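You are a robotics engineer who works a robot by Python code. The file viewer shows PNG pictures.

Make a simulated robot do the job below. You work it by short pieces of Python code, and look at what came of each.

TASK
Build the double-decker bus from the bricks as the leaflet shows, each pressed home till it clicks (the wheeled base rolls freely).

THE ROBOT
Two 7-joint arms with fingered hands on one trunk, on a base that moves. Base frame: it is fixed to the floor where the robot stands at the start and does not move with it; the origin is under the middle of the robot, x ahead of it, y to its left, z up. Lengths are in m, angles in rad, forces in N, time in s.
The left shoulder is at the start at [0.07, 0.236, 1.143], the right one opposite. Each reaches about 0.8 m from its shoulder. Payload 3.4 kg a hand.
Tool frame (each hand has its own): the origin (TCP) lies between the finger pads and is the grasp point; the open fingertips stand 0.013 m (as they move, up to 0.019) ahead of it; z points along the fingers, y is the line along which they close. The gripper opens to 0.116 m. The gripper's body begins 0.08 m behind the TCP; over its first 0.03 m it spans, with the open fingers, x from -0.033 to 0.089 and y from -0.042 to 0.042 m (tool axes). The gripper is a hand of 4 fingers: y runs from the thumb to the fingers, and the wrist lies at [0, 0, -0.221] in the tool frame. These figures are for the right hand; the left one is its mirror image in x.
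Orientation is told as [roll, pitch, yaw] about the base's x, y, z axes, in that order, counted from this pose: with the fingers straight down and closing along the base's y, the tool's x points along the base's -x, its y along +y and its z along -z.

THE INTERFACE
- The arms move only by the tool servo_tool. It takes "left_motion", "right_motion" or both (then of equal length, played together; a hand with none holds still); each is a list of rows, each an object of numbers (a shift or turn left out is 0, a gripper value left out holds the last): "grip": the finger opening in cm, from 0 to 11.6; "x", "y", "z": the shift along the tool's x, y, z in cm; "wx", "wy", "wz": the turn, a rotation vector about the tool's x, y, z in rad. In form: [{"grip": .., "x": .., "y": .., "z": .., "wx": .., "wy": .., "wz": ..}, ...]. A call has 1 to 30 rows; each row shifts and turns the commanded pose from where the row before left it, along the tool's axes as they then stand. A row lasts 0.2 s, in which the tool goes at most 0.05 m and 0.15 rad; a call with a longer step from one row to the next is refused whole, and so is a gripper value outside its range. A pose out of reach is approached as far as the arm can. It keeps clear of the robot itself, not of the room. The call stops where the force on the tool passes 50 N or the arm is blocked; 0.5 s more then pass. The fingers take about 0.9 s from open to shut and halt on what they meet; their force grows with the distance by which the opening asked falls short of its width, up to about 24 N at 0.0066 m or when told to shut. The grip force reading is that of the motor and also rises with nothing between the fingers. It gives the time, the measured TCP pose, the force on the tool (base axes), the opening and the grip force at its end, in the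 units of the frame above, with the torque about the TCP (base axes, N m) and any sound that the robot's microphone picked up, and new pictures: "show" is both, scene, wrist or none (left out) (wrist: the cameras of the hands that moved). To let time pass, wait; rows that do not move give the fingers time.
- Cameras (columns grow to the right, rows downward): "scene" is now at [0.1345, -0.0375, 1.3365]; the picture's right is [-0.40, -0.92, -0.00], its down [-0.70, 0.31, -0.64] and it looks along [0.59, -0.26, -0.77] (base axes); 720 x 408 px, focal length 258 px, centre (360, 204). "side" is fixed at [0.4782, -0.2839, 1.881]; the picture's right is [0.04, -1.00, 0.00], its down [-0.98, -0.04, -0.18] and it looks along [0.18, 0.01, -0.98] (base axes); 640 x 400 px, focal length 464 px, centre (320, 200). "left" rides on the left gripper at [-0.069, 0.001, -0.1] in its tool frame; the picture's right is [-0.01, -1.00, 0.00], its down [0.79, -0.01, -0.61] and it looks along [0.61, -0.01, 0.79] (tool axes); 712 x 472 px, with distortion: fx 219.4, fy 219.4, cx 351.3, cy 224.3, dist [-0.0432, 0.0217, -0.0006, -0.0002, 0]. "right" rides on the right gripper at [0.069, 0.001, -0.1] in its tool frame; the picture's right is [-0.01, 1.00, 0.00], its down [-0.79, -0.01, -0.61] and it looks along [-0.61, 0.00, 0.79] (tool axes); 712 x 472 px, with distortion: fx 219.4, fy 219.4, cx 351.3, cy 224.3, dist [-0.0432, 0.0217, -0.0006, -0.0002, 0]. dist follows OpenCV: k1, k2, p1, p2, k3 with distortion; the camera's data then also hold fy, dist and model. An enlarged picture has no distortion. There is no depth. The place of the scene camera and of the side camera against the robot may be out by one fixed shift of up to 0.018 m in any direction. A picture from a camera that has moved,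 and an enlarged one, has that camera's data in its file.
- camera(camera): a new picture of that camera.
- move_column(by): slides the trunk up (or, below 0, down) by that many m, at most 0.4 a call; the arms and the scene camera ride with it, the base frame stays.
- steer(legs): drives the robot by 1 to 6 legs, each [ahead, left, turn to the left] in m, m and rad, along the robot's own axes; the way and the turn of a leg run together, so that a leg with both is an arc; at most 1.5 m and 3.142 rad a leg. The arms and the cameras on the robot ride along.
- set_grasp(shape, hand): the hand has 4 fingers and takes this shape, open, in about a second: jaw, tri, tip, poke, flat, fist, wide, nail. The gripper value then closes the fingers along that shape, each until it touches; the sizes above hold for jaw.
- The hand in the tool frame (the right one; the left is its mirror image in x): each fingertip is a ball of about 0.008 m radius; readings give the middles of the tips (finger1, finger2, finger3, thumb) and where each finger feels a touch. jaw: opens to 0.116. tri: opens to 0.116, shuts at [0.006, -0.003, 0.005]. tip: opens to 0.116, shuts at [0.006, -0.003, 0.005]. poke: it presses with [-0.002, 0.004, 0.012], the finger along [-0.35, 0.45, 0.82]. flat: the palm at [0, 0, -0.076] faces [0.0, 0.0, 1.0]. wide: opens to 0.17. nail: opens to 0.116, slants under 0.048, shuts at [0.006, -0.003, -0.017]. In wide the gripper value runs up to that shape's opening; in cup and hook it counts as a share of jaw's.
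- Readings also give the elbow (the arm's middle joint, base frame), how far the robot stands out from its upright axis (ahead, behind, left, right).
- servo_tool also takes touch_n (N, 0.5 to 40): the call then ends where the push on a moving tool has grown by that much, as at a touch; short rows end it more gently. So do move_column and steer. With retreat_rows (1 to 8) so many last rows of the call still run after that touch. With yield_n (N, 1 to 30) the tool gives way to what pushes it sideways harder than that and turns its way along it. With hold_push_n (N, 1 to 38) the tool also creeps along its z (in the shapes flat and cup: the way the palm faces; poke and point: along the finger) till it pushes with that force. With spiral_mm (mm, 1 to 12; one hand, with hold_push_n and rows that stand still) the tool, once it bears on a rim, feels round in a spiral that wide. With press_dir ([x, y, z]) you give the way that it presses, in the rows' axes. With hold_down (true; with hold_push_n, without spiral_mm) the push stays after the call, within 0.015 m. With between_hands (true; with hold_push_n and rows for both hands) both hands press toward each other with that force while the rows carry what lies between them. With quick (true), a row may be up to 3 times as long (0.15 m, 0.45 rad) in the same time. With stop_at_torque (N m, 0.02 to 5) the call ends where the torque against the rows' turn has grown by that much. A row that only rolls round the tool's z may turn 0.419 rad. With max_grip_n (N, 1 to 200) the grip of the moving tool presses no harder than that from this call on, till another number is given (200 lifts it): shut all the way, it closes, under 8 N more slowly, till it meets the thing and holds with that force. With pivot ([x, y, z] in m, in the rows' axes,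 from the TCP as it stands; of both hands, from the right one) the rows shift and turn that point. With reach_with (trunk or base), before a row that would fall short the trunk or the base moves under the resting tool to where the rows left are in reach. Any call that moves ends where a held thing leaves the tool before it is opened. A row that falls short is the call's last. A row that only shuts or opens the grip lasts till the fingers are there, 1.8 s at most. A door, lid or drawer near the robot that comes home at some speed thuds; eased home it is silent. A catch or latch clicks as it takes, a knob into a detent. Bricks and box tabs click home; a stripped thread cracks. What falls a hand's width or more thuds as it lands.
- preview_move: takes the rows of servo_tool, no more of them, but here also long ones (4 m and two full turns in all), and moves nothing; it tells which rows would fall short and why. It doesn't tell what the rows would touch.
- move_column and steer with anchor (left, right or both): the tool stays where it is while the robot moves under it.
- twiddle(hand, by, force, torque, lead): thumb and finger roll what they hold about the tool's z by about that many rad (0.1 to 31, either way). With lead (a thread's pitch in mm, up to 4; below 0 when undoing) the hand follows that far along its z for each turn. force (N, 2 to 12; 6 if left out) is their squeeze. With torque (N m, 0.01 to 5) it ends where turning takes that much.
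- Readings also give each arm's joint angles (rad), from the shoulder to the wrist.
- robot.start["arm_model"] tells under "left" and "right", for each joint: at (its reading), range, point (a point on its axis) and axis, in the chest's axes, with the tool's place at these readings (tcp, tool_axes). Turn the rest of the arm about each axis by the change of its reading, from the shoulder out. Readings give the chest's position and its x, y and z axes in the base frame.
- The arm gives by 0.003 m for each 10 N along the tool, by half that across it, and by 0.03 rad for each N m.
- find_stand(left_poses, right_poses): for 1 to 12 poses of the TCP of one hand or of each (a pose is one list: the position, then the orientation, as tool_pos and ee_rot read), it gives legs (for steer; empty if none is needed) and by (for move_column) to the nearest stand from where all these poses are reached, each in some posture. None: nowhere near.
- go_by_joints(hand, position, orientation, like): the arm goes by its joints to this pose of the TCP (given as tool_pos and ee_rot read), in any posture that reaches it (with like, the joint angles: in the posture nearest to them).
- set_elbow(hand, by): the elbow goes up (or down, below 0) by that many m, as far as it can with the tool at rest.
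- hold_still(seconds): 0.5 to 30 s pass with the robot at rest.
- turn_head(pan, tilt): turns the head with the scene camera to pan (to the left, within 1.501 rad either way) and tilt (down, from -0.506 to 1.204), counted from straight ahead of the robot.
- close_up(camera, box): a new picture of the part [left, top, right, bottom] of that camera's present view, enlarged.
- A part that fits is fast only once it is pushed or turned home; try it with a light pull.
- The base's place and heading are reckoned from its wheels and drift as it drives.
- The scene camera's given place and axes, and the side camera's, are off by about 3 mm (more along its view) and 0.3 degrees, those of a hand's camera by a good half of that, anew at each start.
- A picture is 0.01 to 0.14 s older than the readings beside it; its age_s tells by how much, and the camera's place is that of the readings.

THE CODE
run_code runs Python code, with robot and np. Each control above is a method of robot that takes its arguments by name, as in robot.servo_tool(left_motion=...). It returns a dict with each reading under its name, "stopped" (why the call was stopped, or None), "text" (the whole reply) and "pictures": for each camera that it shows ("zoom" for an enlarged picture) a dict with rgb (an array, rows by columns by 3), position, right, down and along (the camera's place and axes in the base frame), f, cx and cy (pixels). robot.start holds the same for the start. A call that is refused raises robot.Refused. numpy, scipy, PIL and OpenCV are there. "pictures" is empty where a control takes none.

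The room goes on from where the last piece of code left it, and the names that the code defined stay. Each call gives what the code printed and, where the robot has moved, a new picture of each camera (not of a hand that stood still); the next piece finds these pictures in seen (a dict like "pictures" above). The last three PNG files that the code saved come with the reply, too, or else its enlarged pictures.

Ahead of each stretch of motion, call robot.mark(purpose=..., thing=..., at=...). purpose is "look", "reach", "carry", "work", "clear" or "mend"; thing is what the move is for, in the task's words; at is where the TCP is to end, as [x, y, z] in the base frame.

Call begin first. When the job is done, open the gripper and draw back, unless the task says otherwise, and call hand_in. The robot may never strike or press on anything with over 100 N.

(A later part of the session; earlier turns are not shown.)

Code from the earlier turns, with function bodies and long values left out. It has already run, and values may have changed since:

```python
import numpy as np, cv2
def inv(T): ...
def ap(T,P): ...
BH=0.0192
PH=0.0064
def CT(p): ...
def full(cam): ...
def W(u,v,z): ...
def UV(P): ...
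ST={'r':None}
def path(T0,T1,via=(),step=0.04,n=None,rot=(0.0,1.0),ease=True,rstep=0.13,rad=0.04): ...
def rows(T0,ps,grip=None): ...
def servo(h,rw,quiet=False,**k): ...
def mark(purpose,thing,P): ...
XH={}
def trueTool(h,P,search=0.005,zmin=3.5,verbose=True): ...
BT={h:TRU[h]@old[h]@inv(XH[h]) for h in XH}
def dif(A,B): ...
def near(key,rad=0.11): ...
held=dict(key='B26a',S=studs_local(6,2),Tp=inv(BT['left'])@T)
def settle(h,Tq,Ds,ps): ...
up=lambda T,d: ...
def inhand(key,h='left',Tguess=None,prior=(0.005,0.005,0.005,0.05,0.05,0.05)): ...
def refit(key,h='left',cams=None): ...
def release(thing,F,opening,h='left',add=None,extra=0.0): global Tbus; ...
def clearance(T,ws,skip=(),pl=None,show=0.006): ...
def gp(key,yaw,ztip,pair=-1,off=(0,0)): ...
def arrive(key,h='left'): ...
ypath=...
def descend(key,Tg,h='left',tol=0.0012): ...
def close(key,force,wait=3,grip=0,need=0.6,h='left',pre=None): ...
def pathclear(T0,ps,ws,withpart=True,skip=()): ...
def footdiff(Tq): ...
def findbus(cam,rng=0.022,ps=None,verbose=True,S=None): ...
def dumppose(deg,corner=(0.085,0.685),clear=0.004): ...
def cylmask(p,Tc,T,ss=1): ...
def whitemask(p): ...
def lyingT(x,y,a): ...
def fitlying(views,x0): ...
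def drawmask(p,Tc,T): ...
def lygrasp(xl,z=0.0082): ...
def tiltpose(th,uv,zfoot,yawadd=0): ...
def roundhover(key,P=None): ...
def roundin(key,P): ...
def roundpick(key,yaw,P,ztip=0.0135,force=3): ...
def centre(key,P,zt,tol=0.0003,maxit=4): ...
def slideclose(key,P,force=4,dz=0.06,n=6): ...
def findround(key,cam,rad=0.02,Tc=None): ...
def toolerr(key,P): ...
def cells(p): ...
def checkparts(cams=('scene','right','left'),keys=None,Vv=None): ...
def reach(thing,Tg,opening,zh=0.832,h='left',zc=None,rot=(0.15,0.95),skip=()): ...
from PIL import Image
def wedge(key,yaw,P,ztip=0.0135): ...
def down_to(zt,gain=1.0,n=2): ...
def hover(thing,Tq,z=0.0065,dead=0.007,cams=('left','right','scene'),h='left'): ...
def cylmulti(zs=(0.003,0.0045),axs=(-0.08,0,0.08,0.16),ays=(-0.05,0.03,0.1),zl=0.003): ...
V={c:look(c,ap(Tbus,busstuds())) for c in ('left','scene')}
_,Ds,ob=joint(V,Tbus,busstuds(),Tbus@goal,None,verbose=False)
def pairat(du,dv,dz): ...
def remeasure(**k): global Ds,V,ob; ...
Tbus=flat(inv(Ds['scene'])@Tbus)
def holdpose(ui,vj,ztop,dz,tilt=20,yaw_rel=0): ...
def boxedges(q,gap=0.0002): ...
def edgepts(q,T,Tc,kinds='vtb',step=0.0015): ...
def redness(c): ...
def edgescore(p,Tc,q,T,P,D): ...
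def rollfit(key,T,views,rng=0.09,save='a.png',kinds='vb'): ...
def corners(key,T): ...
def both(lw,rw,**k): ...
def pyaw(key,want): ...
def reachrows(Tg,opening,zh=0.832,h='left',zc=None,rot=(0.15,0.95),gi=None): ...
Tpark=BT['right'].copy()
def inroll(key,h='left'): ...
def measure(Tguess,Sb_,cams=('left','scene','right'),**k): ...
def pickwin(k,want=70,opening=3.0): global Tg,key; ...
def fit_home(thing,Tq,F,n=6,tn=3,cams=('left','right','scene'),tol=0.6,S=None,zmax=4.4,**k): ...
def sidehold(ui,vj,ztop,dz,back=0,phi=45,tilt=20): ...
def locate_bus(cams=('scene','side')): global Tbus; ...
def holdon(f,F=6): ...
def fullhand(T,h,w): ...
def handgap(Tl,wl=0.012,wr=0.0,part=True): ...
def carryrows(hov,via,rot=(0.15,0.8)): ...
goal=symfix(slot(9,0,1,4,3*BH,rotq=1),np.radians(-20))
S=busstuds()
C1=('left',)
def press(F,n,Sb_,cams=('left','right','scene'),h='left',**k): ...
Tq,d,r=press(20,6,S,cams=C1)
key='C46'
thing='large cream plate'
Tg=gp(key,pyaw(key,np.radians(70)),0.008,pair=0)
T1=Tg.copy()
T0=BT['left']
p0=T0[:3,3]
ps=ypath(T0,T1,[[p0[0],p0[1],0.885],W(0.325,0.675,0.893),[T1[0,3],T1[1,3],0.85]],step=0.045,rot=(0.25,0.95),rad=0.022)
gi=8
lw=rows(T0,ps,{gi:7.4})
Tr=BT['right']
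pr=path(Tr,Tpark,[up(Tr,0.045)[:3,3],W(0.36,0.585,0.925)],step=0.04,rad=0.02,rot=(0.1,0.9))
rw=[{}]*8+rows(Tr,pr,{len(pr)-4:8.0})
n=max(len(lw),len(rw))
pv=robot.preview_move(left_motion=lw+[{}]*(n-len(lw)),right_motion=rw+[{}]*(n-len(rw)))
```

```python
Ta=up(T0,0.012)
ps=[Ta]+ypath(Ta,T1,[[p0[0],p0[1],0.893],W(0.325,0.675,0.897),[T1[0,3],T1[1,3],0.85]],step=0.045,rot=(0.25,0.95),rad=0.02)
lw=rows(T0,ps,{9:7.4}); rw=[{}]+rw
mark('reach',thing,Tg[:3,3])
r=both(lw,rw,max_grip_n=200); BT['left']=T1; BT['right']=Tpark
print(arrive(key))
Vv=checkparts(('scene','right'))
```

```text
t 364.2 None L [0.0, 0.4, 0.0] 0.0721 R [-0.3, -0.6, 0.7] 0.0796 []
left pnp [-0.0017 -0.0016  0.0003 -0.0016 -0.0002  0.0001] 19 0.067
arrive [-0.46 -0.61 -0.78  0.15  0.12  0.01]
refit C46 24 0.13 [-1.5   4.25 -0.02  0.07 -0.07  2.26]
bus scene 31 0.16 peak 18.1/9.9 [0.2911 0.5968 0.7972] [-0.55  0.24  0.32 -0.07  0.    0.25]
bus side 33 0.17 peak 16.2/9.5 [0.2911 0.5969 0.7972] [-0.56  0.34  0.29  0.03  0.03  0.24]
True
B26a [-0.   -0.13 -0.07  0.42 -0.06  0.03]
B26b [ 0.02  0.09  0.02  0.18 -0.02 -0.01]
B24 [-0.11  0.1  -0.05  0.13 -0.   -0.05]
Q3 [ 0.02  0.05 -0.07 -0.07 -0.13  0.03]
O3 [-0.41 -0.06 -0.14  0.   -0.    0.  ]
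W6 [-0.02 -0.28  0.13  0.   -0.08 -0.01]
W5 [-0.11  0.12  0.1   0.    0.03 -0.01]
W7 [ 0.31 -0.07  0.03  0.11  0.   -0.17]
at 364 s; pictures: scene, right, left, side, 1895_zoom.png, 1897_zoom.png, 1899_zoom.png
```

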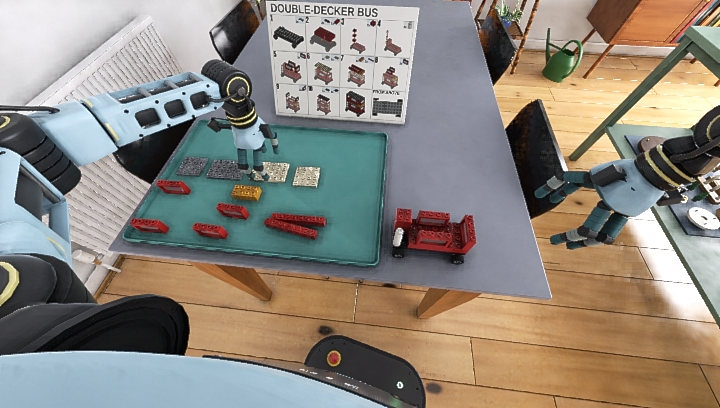

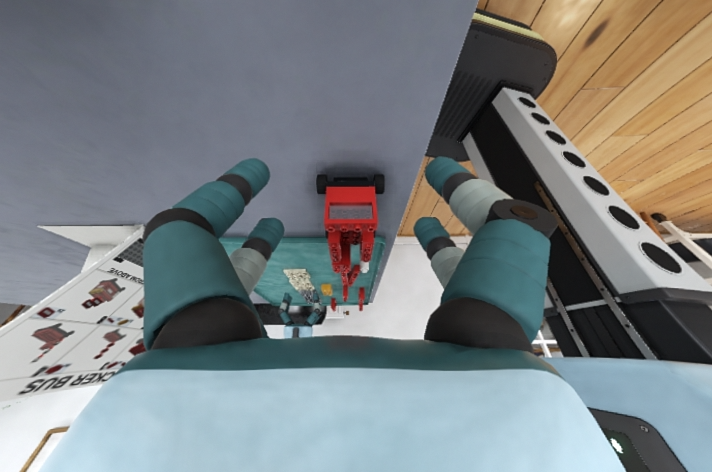

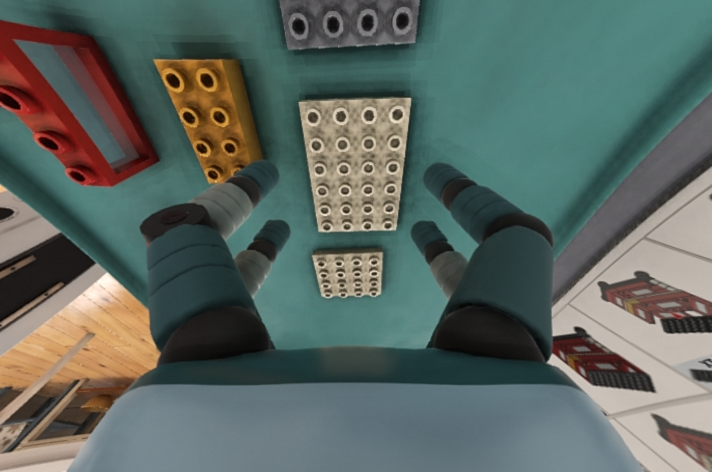

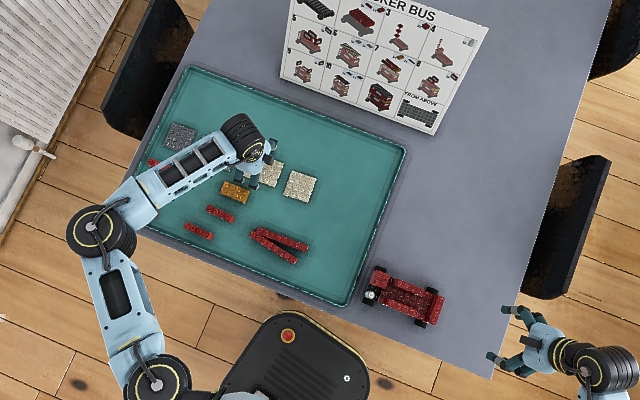

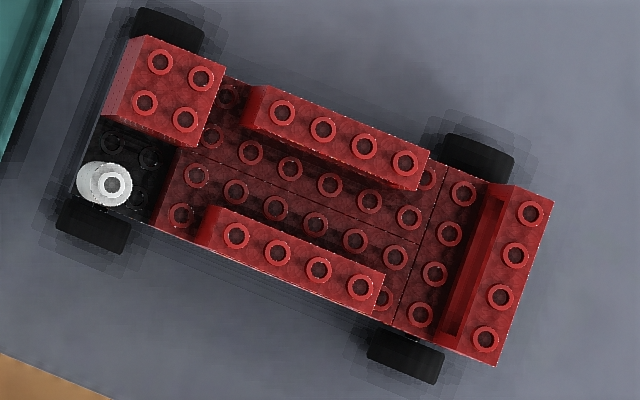

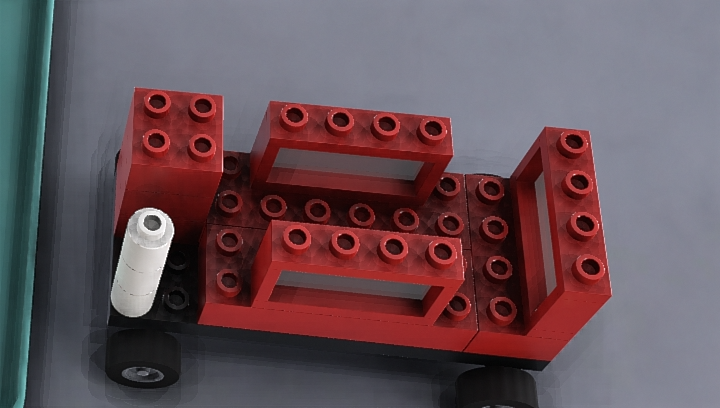

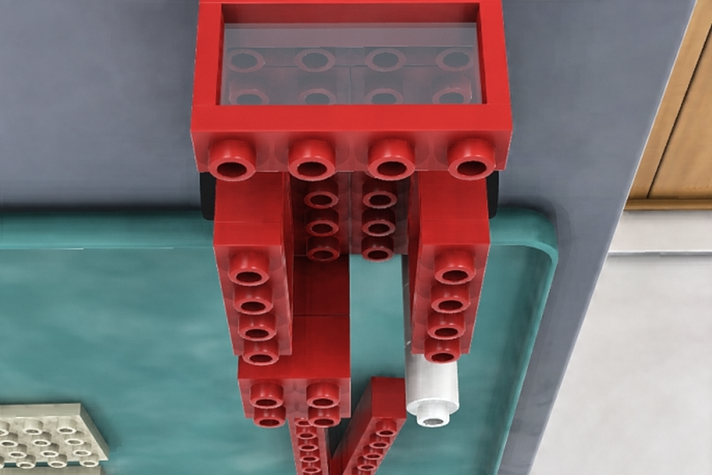

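```python
def pickplate(force=10,zt=0.0084):
    global Tg
    Tg=gp(key,pyaw(key,np.radians(70)),zt,pair=0)
    print(clearance(Tg,[(0.074,0.074)],skip=[key]))
    d=descend(key,Tg)
    print(ST['r']['left_ft_force'],ST['r']['left_fingertips'])
    r=close(key,force,wait=3,grip=5.4,pre=Tg if np.abs(d[:2]).max()>1.2 or abs(d[2])>0.6 else None)
    print('axis',held['Tp'][:3,2]); return r
r=pickplate()
p=robot.close_up(camera='left',box=[220,100,490,290])['pictures']['zoom']; Image.fromarray(p['rgb']).save('a.png')
```

```text
{}
left t=365.2 uvz [-0.1381  0.7583  0.7771] rp [0.002 0.005] yaw 72.22 F [0.1, -0.3, 0.2] M [0.0, -0.02, 0.0] w 0.0721 g 0.1 | left joints allow a turn about the tool's z of: [3.491, -2.443]
down [ 0.58 -0.13  1.   -0.1   0.13 -0.22]
[0.1, -0.3, 0.2] [[-0.0193, 0.0451, 0.0037], [0.0192, 0.0446, 0.0042], [0.0188, -0.0448, 0.0049], [-0.0184, -0.0449, 0.0041]]
left t=366.7 uvz [-0.1362  0.7578  0.7803] rp [ 0.002 -0.004] yaw 71.76 F [-0.5, 0.2, 4.2] M [0.02, -0.01, -0.04] w 0.0551 g 4.8 | left_touch: [[-0.019, 0.0322, 0.009], [0.0195, 0.0316, 0.0094], [0.0188, -0.0321, 0.0091], [-0.0181, -0.0306, 0.0096]] ; left joints allow a turn about the tool's z of: [3.491, -2.443]
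left t=367.4 uvz [-0.1362  0.7577  0.7806] rp [ 0.    -0.004] yaw 71.76 F [-0.4, 0.6, 4.1] M [0.07, -0.03, 0.0] w 0.0551 g 4.7 | left_touch: [[-0.0191, 0.0318, 0.0086], [0.0191, 0.0311, 0.0098], [0.0186, -0.0325, 0.0097], [-0.0182, -0.0306, 0.0088]] ; left joints allow a turn about the tool's z of: [3.491, -2.443]
left t=367.9 uvz [-0.1362  0.7579  0.7807] rp [ 0.002 -0.004] yaw 71.76 F [-0.6, 1.2, 4.3] M [0.02, 0.0, -0.02] w 0.0551 g 4.2 | left_touch: [[-0.0191, 0.0323, 0.0086], [0.0192, 0.0316, 0.0093], [0.0192, -0.032, 0.0094], [-0.0182, -0.0311, 0.0095]] ; left joints allow a turn about the tool's z of: [3.491, -2.443]
left t=368.4 uvz [-0.1362  0.7579  0.7807] rp [ 0.002 -0.004] yaw 71.76 F [-0.7, 0.4, 4.4] M [0.04, -0.01, -0.05] w 0.0551 g 4.2 | left_touch: [[-0.0183, 0.0328, 0.0086], [0.0183, 0.0322, 0.0091], [0.0185, -0.0316, 0.0098], [-0.018, -0.0315, 0.0088]] ; left joints allow a turn about the tool's z of: [3.491, -2.443]
[[-0.0192, 0.0363, 0.0049], [0.0186, 0.0359, 0.0051], [0.0188, -0.0361, 0.0052], [-0.0184, -0.0347, 0.0042]]
inhand 24 0.12 [-0.67 -0.12 -1.81  0.21 -0.39  0.5 ]
in tool [-0.0007  0.0001  0.0043]
axis [-0.0068  0.0037 -1.    ]
at 368 s; pictures: scene, left, side, a.png
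```

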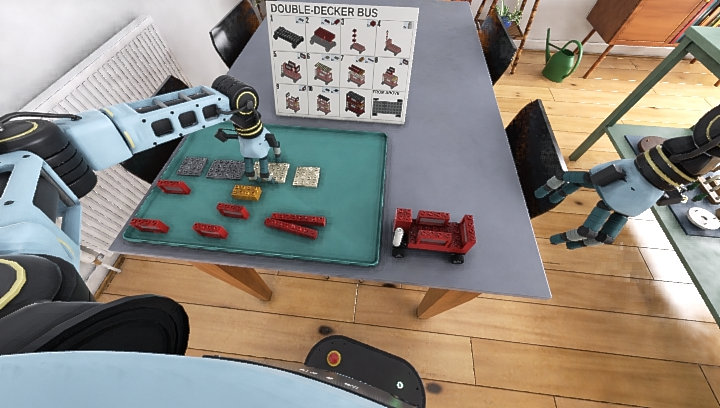

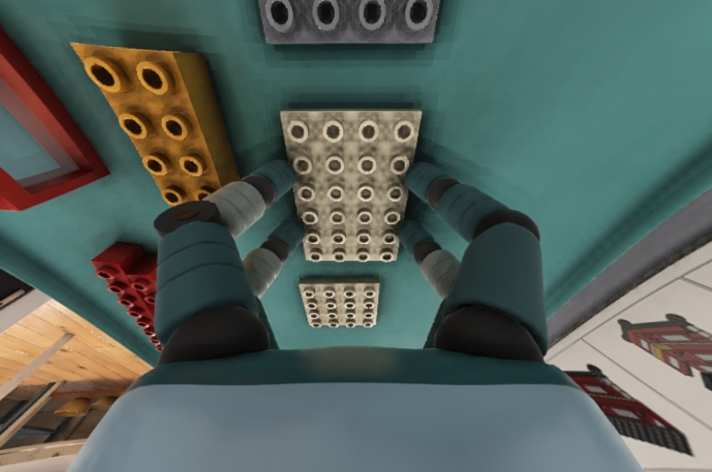

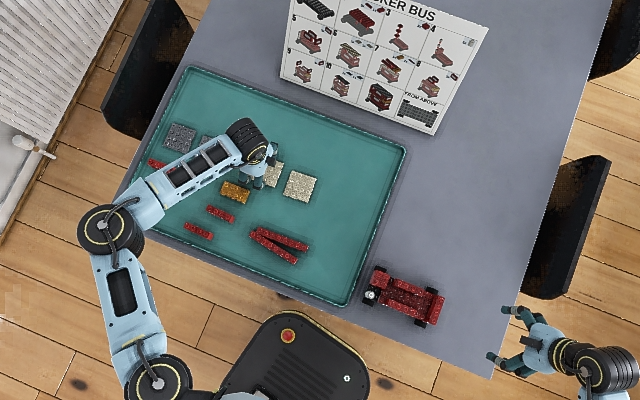

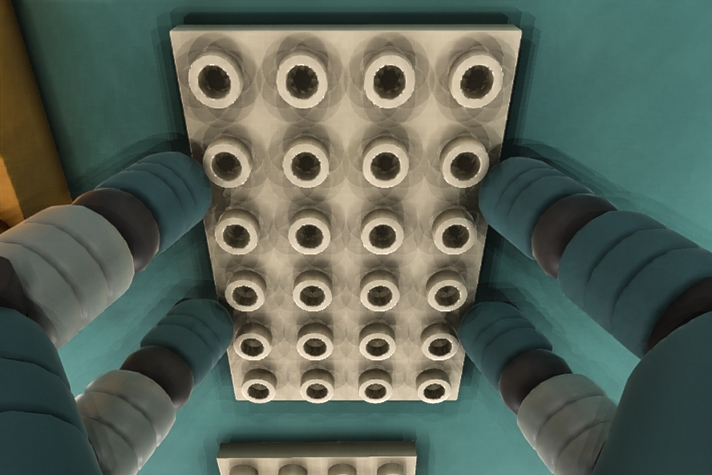

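```python
r=servo('left',[{}]*4,hold_push_n=13); print(r['left_fingertips'])
P=near(key,0.13); BT['left']=trueTool('left',P,search=0.004,verbose=False); print(dif(Tg,BT['left']))
inhand(key); print(held['Tp'][:3,3]*1000,held['Tp'][:3,2])
p=robot.close_up(camera='left',box=[220,100,490,290])['pictures']['zoom']; Image.fromarray(p['rgb']).save('a.png')
```

```text
left t=369.8 uvz [-0.1361  0.7577  0.7799] rp [ 0.    -0.004] yaw 71.76 F [-0.6, 1.7, 12.4] M [0.02, 0.02, -0.03] w 0.0552 g 4.9 | left_touch: [[-0.0192, 0.0319, 0.0079], [0.0194, 0.0314, 0.0088], [0.0186, -0.0322, 0.0097], [-0.0178, -0.0308, 0.0071]] ; left joints allow a turn about the tool's z of: [3.491, -2.443]
[[-0.0195, 0.0364, 0.0038], [0.0194, 0.0359, 0.0042], [0.0189, -0.0362, 0.0036], [-0.0184, -0.0347, 0.0042]]
[ 0.89  0.1  -0.88 -0.25 -0.3   0.27]
inhand 24 0.2 [ 0.09 -0.05 -0.09 -0.16 -0.2   0.16]
[-0.778  -0.0602  3.452 ] [-0.0088  0.0016 -1.    ]
at 370 s; pictures: scene, side, a.png
```

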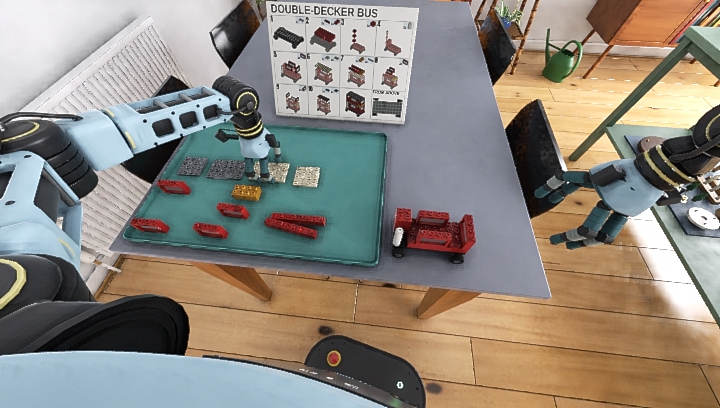

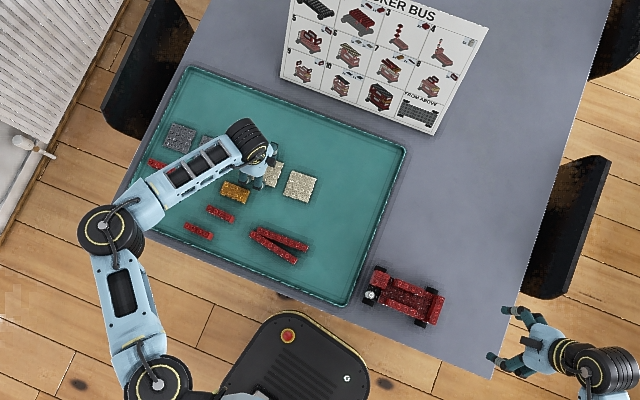

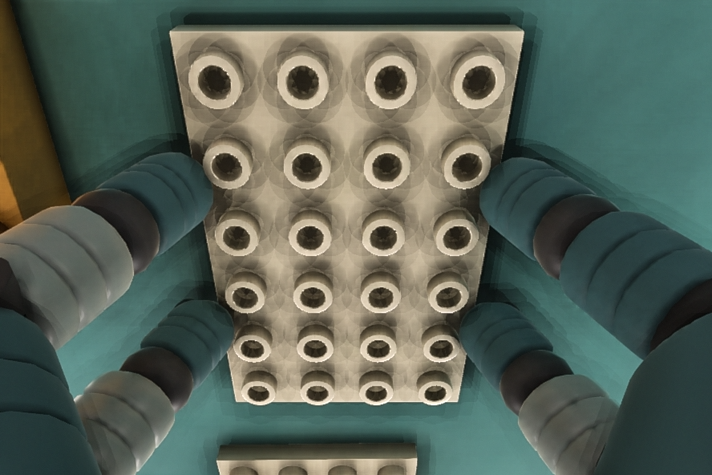

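```python
r=servo('left',[dict(grip=6.7),{}]); print(r['left_fingertips'])
BT['left']=trueTool('left',P,search=0.004,verbose=False); print(dif(Tg,BT['left']))
r=servo('left',[dict(grip=5.4),{},{},{}],max_grip_n=12); print(r['left_fingertips'])
BT['left']=trueTool('left',P,search=0.004,verbose=False); print(dif(Tg,BT['left']))
inhand(key); print(held['Tp'][:3,3]*1000,held['Tp'][:3,2])
p=robot.close_up(camera='left',box=[220,100,490,290])['pictures']['zoom']; Image.fromarray(p['rgb']).save('a.png')
```

```text
left t=372.5 uvz [-0.1363  0.7573  0.7818] rp [ 0.002 -0.004] yaw 71.76 F [0.0, -0.6, -0.2] M [-0.01, 0.01, 0.02] w 0.0673 g 0.0 | left joints allow a turn about the tool's z of: [3.491, -2.443]
[[-0.0196, 0.0422, 0.0039], [0.0191, 0.0416, 0.0032], [0.019, -0.0412, 0.0044], [-0.0191, -0.0429, 0.0049]]
[ 1.06 -0.04 -2.7  -0.37 -0.23  0.29]
left t=374.6 uvz [-0.1367  0.7567  0.7826] rp [ 0.    -0.004] yaw 71.76 F [-0.9, 1.0, 3.5] M [0.04, -0.02, 0.02] w 0.05 g 0.6 | left_touch: [[-0.0209, 0.0289, 0.0084], [0.0207, 0.0285, 0.0092], [0.0211, -0.0287, 0.0094], [-0.0205, -0.0288, 0.0098]] ; left joints allow a turn about the tool's z of: [3.491, -2.443]
[[-0.0194, 0.0329, 0.0039], [0.0192, 0.0324, 0.0042], [0.0184, -0.0344, 0.0041], [-0.019, -0.0329, 0.0044]]
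[ 1.29  0.07 -4.12 -0.29 -0.3   0.3 ]
inhand 23 0.2 [ 0.08 -0.02 -0.07 -0.18 -0.21  0.17]
[-1.18   -0.0782  6.6639] [-0.0089  0.002  -1.    ]
at 375 s; pictures: scene, left, side, a.png
```

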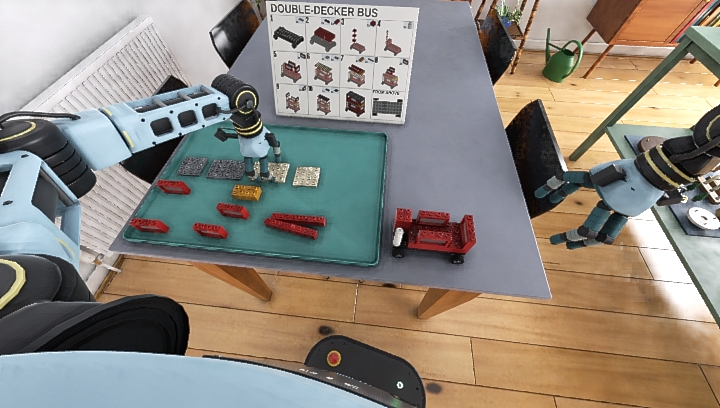

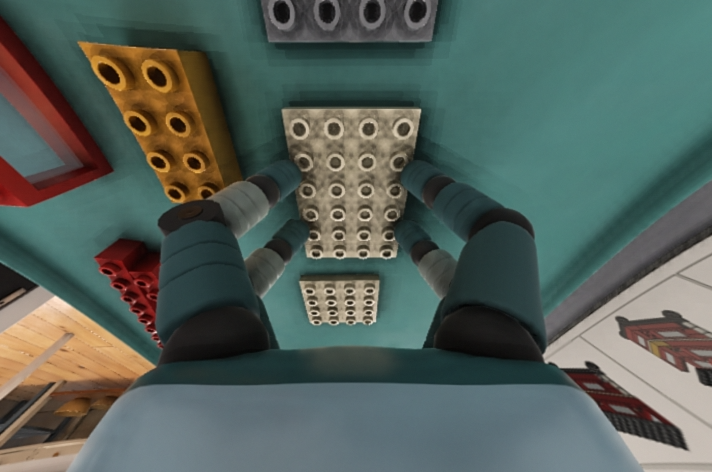

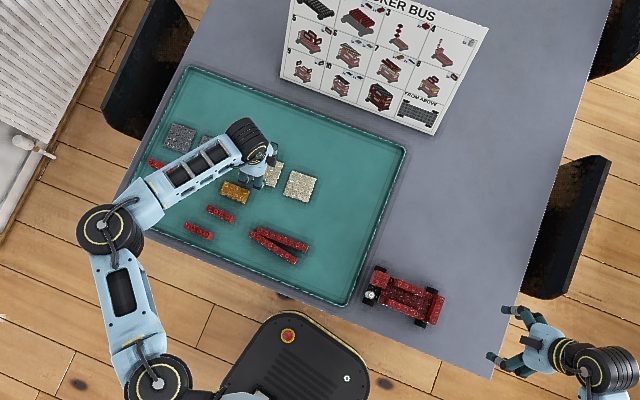

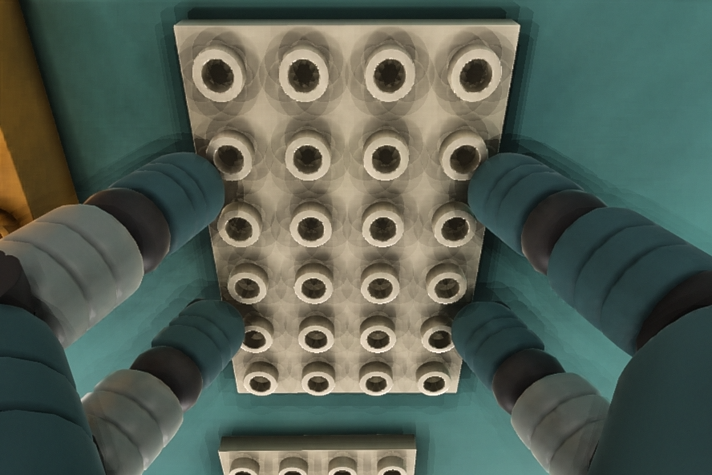

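```python
mark('mend',thing,Tg[:3,3])
r=servo('left',[dict(grip=7.0)])
BT['left']=trueTool('left',P,search=0.004,verbose=False); print(dif(Tg,BT['left']))
ps=[up(Tg,d) for d in (0.001,-0.0003,-0.0015,-0.0028,-0.004)]
r=servo('left',rows(BT['left'],ps),touch_n=4)
r=servo('left',[{}]*3,hold_push_n=6); print(r['left_fingertips'])
BT['left']=trueTool('left',P,search=0.004,verbose=False); print(dif(Tg,BT['left']))
```

```text
left t=375.7 uvz [-0.1371  0.7574  0.7812] rp [ 0.002 -0.004] yaw 71.76 F [0.0, -0.4, 0.1] M [0.0, 0.03, 0.02] w 0.0713 g 0.1 | left joints allow a turn about the tool's z of: [3.491, -2.443]
[ 1.13  0.07 -2.73 -0.34 -0.24  0.32]
left t=376.8 uvz [-0.1369  0.7573  0.7781] rp [-0.002 -0.003] yaw 71.88 F [0.1, 0.4, 0.5] M [-0.01, 0.0, 0.02] w 0.0701 g 0.1 | left joints allow a turn about the tool's z of: [3.491, -2.443] ; stopped in row 3 (left hand): the force on the tool changed by as much as was asked; the commanded pose now lies on the row's line, as far along as the tool got
left t=377.5 uvz [-0.1373  0.757   0.7779] rp [-0.002 -0.003] yaw 71.88 F [0.8, -0.1, 7.3] M [0.02, 0.04, -0.05] w 0.0697 g 0.0 | left_touch: [[-0.0173, 0.0468, 0.0132], [0.0199, 0.0479, 0.0128], [0.0201, -0.0472, 0.0121], [-0.0179, -0.0475, 0.0133]] ; left joints allow a turn about the tool's z of: [3.491, -2.443]
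[[-0.0189, 0.0423, 0.0043], [0.0194, 0.0432, 0.004], [0.0186, -0.0433, 0.0045], [-0.0195, -0.0427, 0.0052]]
[-0.21  0.04  0.94 -0.06 -0.24  0.18]
at 378 s; pictures: scene, left, side, 1977_zoom.png, 1978_zoom.png, 1979_zoom.png
```

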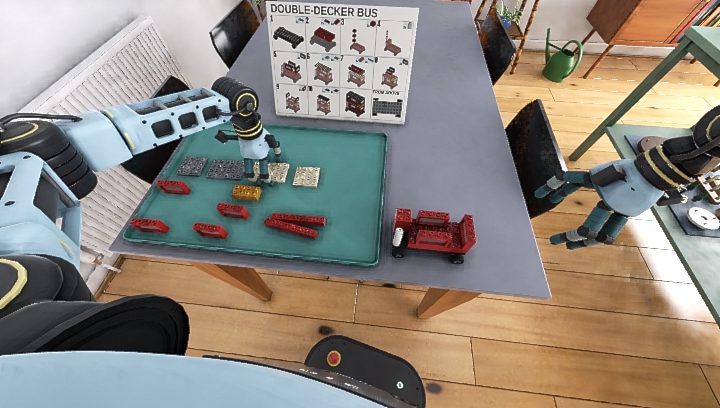

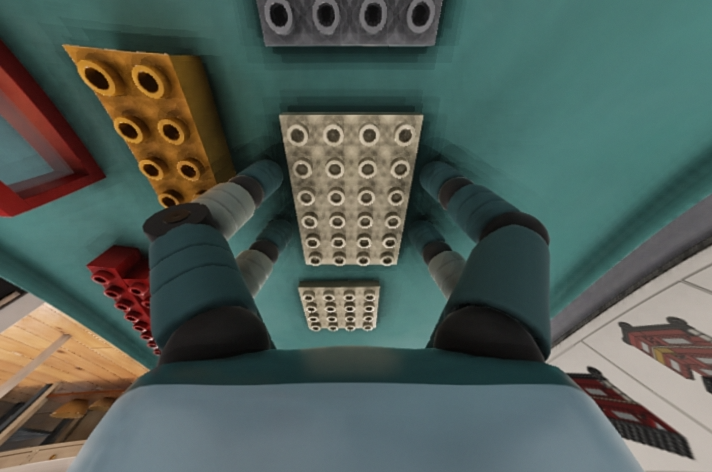

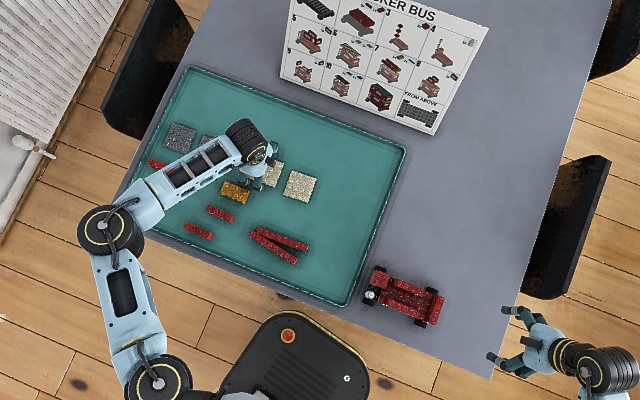

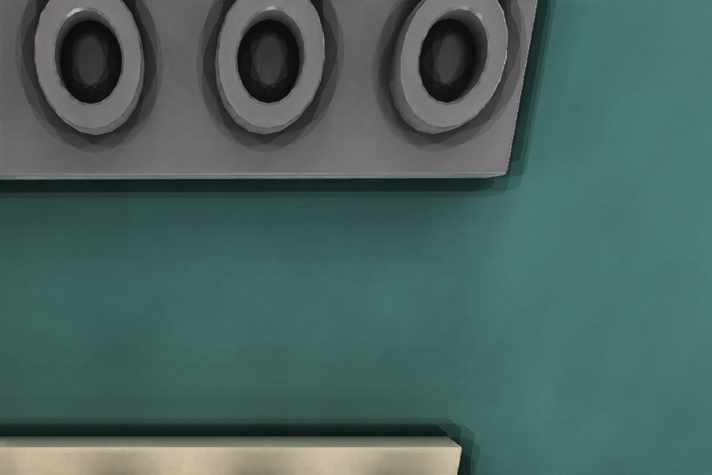

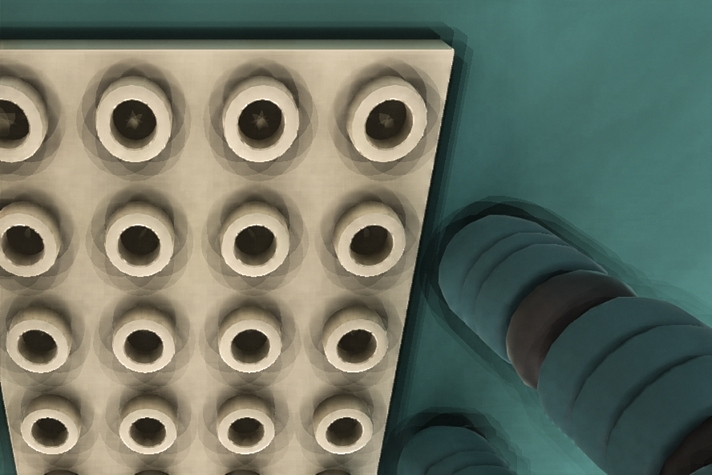

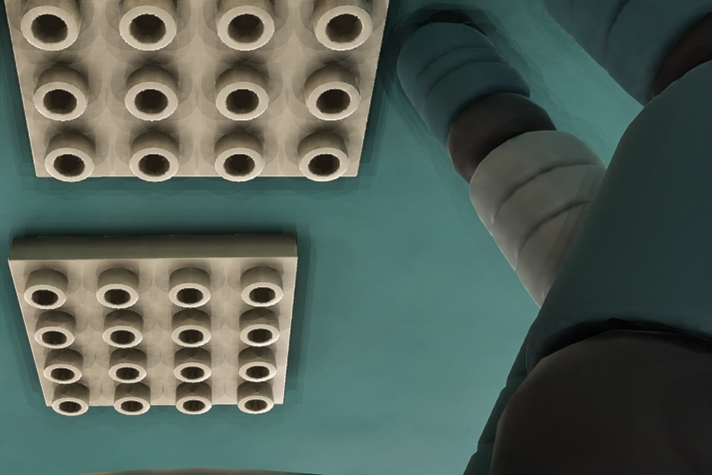

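```python
r=servo('left',[dict(grip=5.5),{},{},{}],hold_push_n=6,max_grip_n=10); print(r['left_fingertips'])
BT['left']=trueTool('left',P,search=0.004,verbose=False); print(dif(Tg,BT['left']))
inhand(key); print(held['Tp'][:3,3]*1000,held['Tp'][:3,2])
p=robot.close_up(camera='left',box=[220,100,490,290])['pictures']['zoom']; Image.fromarray(p['rgb']).save('a.png')
```

```text
left t=378.7 uvz [-0.1378  0.7578  0.7783] rp [-0.003 -0.001] yaw 71.88 F [0.7, 0.8, 10.0] M [-0.01, 0.02, 0.0] w 0.0558 g 5.4 | left_touch: [[-0.0195, 0.032, 0.0086], [0.0193, 0.0329, 0.0094], [0.0187, -0.0318, 0.0091], [-0.0179, -0.0323, 0.0093]] ; left joints allow a turn about the tool's z of: [3.491, -2.443]
[[-0.0193, 0.0368, 0.0036], [0.0191, 0.0361, 0.0045], [0.019, -0.0367, 0.0052], [-0.0195, -0.0355, 0.0043]]
[-0.27  0.1  -0.85 -0.06 -0.19  0.13]
inhand 24 0.15 [ 0.05 -0.01 -0.11 -0.13 -0.09  0.15]
[ 0.3304 -0.0908  3.4382] [-0.0049 -0.0013 -1.    ]
at 379 s; pictures: scene, left, side, a.png
```

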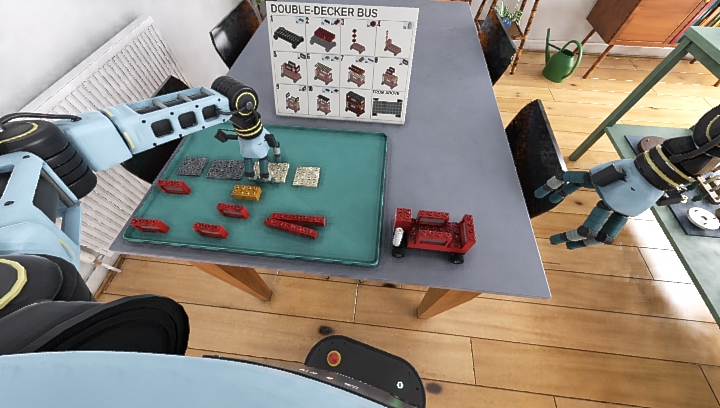

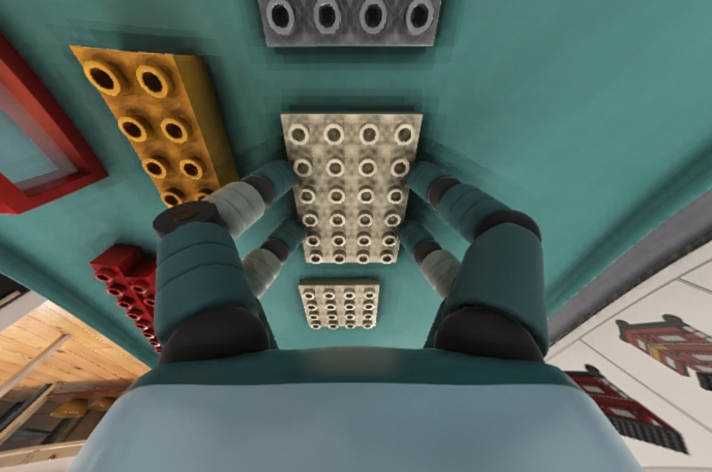

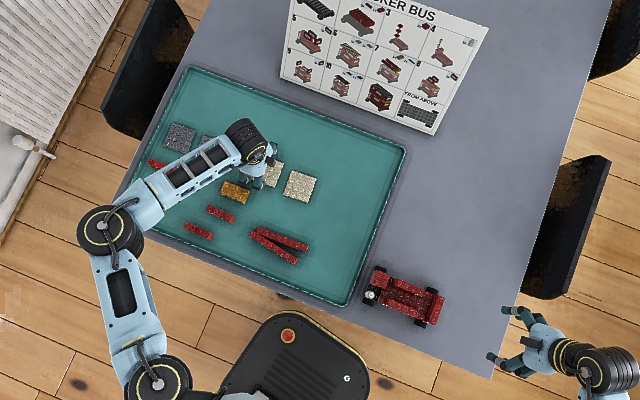

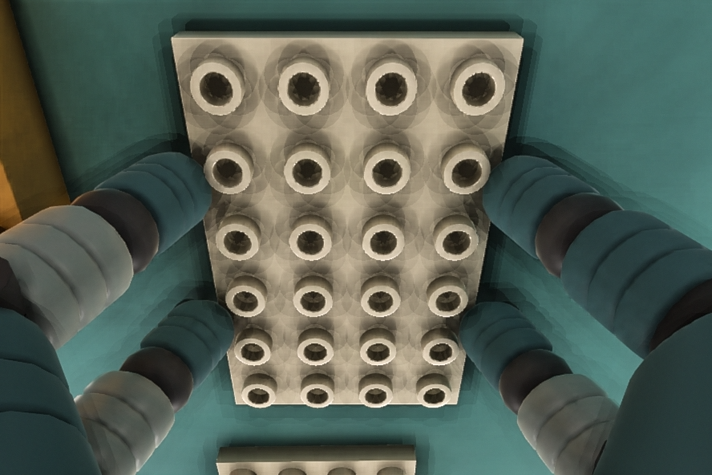

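```python
mark('carry',thing,ap(Tbus,[-0.032,0,3*BH+PH]))
r=servo('left',[dict(z=-0.2),dict(z=-0.2),dict(z=-0.3),dict(z=-0.4),{}]); print(r['left_fingertips'])
BT['left']=trueTool('left',P,search=0.012,verbose=False) if False else CT(full('left'))@inv(XH['left'])
print(UV(BT['left'][:3,3]))
inhand(key,Tguess=BT['left']@held['Tp']); print(held['Tp'][:3,3]*1000,held['Tp'][:3,2])
p=robot.close_up(camera='left',box=[220,100,490,290])['pictures']['zoom']; Image.fromarray(p['rgb']).save('a.png')
```

```text
left t=380.3 uvz [-0.1384  0.7563  0.7852] rp [ 0.    -0.003] yaw 71.88 F [0.4, -0.3, 0.1] M [-0.03, -0.04, -0.02] w 0.049 g 1.3 | left joints allow a turn about the tool's z of: [3.491, -2.443]
[[-0.0195, 0.0319, 0.0056], [0.0186, 0.0321, 0.005], [0.019, -0.0317, 0.0054], [-0.0195, -0.0333, 0.0051]]
[-0.1368  0.7588  0.7864]
inhand 22 0.19 [-0.1   0.12 -6.34  0.17 -0.1  -0.93]
[ 0.2642 -0.2013  9.7837] [-0.0067  0.0017 -1.    ]
at 380 s; pictures: scene, left, side, a.png
```

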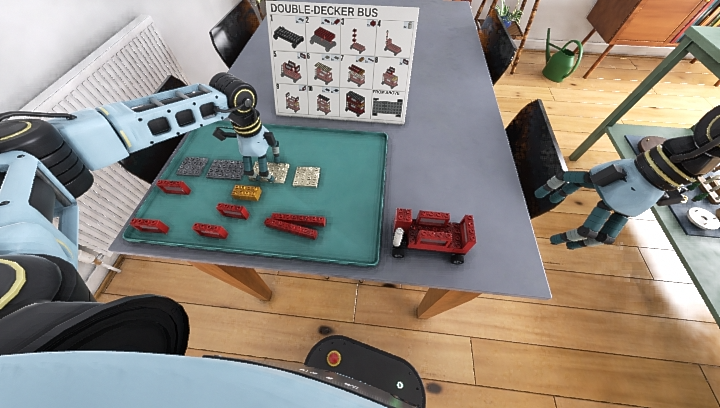

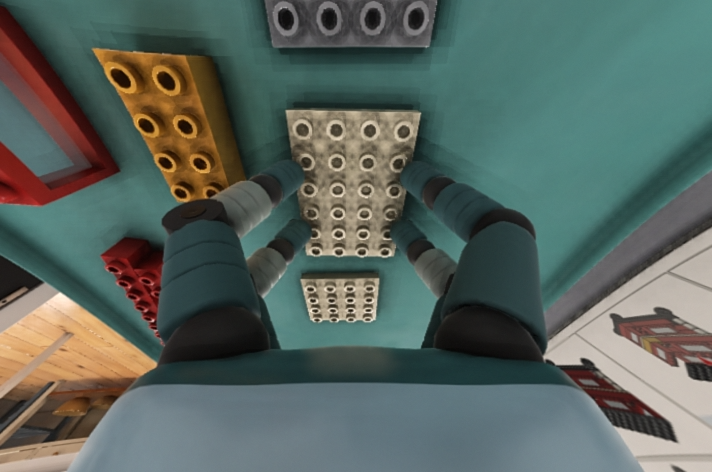

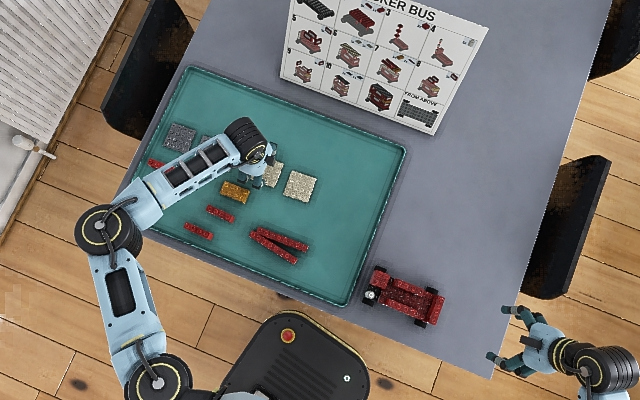

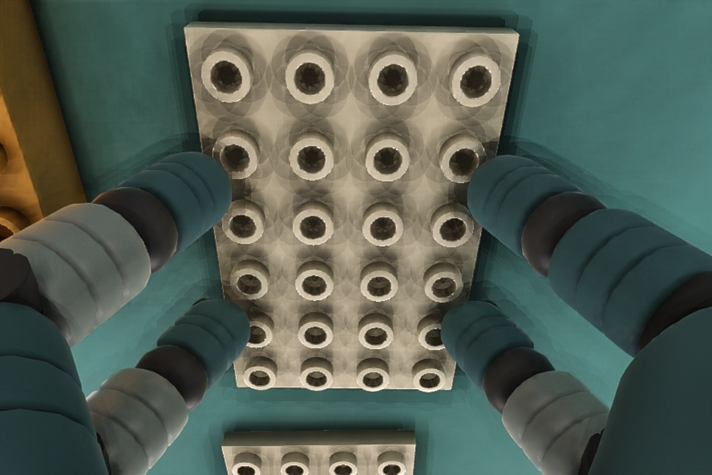

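```python
mark('mend',thing,Tg[:3,3])
r=servo('left',[dict(grip=6.0),{},{}]); print(r['left_fingertips'])
BT['left']=trueTool('left',P,search=0.005,verbose=False); refit(key)
Tg=gp(key,pyaw(key,np.radians(70)),0.0075,pair=0); print(dif(Tg,BT['left']))
ps=[up(Tg,d) for d in (0.006,0.0045,0.003,0.0015,0.0003,-0.001,-0.002)]
r=servo('left',rows(BT['left'],ps)); print(r['left_fingertips'])
BT['left']=trueTool('left',P,search=0.004,verbose=False); print(dif(Tg,BT['left']))
inhand(key); print(held['Tp'][:3,3]*1000,held['Tp'][:3,2])
```

```text
left t=381.3 uvz [-0.1383  0.7563  0.7851] rp [ 0.    -0.001] yaw 71.88 F [-0.1, 0.0, -0.1] M [-0.01, 0.01, -0.03] w 0.0587 g 0.0 | left joints allow a turn about the tool's z of: [3.491, -2.443]
[[-0.0183, 0.0375, 0.0048], [0.0184, 0.0384, 0.005], [0.0187, -0.0385, 0.0047], [-0.0193, -0.0384, 0.0052]]
refit C46 24 0.15 [-0.05 -0.24 -0.1  -0.13 -0.09 -0.73]
[-0.17  0.07 -7.99 -0.29 -0.18 -0.62]
left t=382.9 uvz [-0.1374  0.7565  0.7776] rp [-0.009  0.004] yaw 71.30 F [0.1, 1.1, 4.9] M [0.05, 0.05, -0.03] w 0.0601 g 0.0 | left_touch: [[-0.0197, 0.038, 0.011], [0.0188, 0.0317, 0.0071], [0.0188, -0.0314, 0.0079], [-0.0186, -0.0315, 0.0079]] ; left joints allow a turn about the tool's z of: [3.491, -2.443]
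[[-0.0186, 0.0378, 0.0052], [0.0184, 0.0384, 0.005], [0.0187, -0.0385, 0.0047], [-0.0186, -0.0383, 0.0047]]
[-0.54  0.13 -0.88  0.19  0.2  -0.05]
inhand 24 0.17 [ 0.03  0.05  0.01 -0.23 -0.09 -0.08]
[ 0.5594 -0.1659  2.4547] [ 0.0018 -0.0072 -1.    ]
at 383 s; pictures: scene, left, side, 2025_zoom.png, 2027_zoom.png, 2028_zoom.png
```

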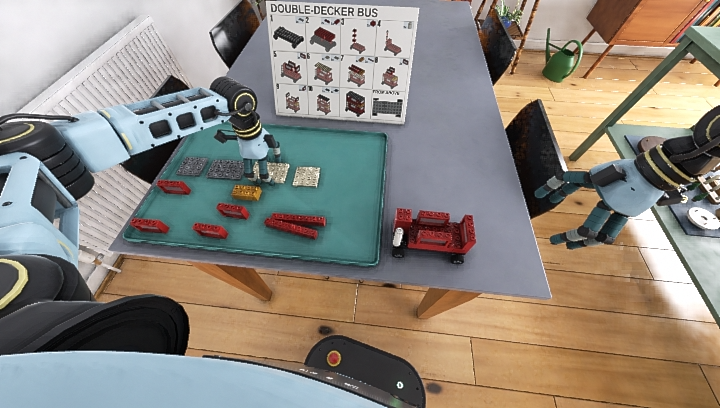

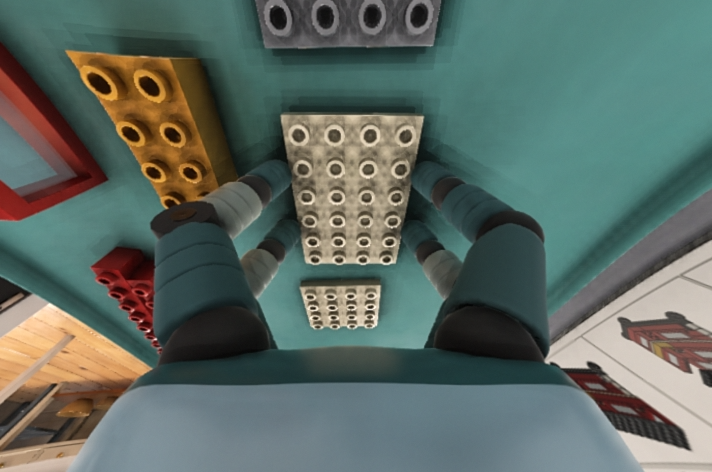

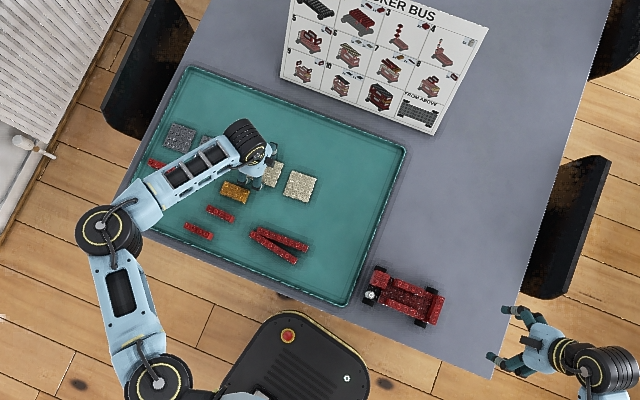

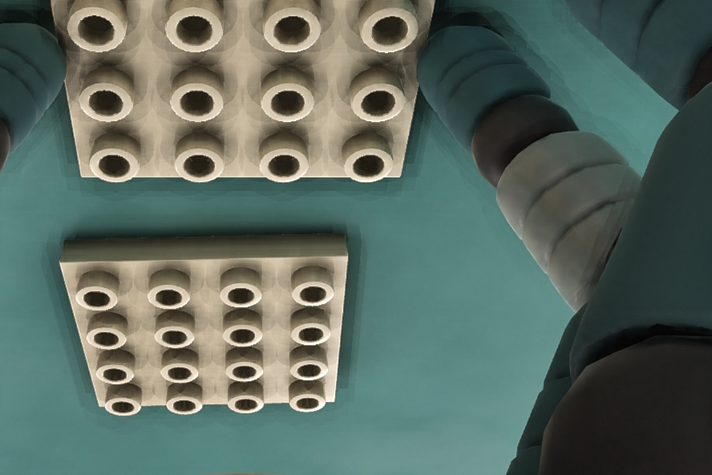

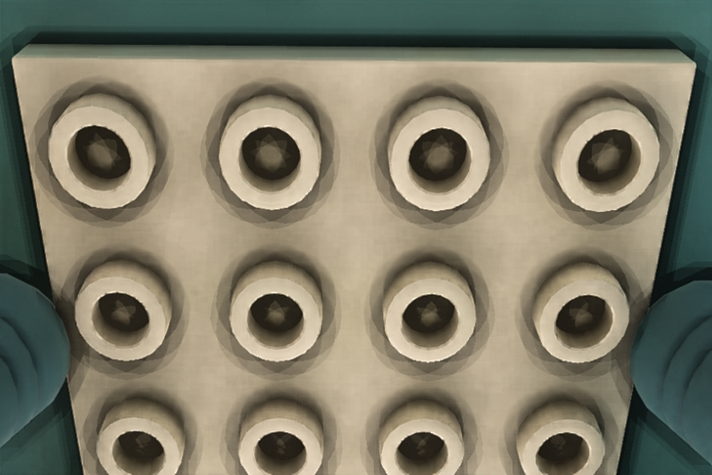

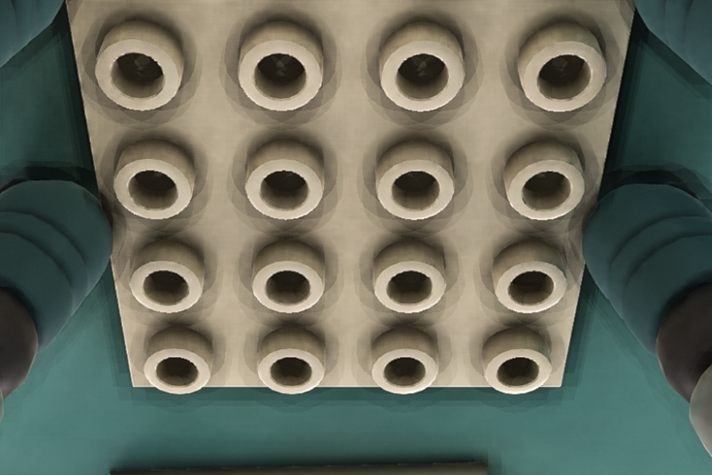

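```python
mark('carry',thing,ap(Tbus,[-0.032,0,3*BH+PH]))
r=servo('left',[dict(z=-0.2),dict(z=-0.3),dict(z=-0.4),{}]); print(r['left_fingertips'])
BT['left']=CT(full('left'))@inv(XH['left'])
inhand(key,Tguess=BT['left']@held['Tp']); print(held['Tp'][:3,3]*1000,held['Tp'][:3,2])
p=robot.close_up(camera='left',box=[220,100,490,290])['pictures']['zoom']; Image.fromarray(p['rgb']).save('a.png')
```

```text
left t=383.9 uvz [-0.1382  0.7568  0.7848] rp [-0.009  0.004] yaw 71.25 F [-0.4, 0.1, -0.3] M [-0.01, -0.02, -0.02] w 0.0599 g 0.0 | left joints allow a turn about the tool's z of: [3.491, -2.443]
[[-0.0186, 0.0378, 0.0052], [0.0184, 0.0384, 0.005], [0.0187, -0.0385, 0.0047], [-0.0192, -0.038, 0.0049]]
inhand 24 0.19 [-0.22  0.17 -6.13 -0.04 -0.03 -0.02]
[ 0.33   -0.2898  8.5867] [ 0.0013 -0.008  -1.    ]
at 384 s; pictures: scene, left, side, a.png
```

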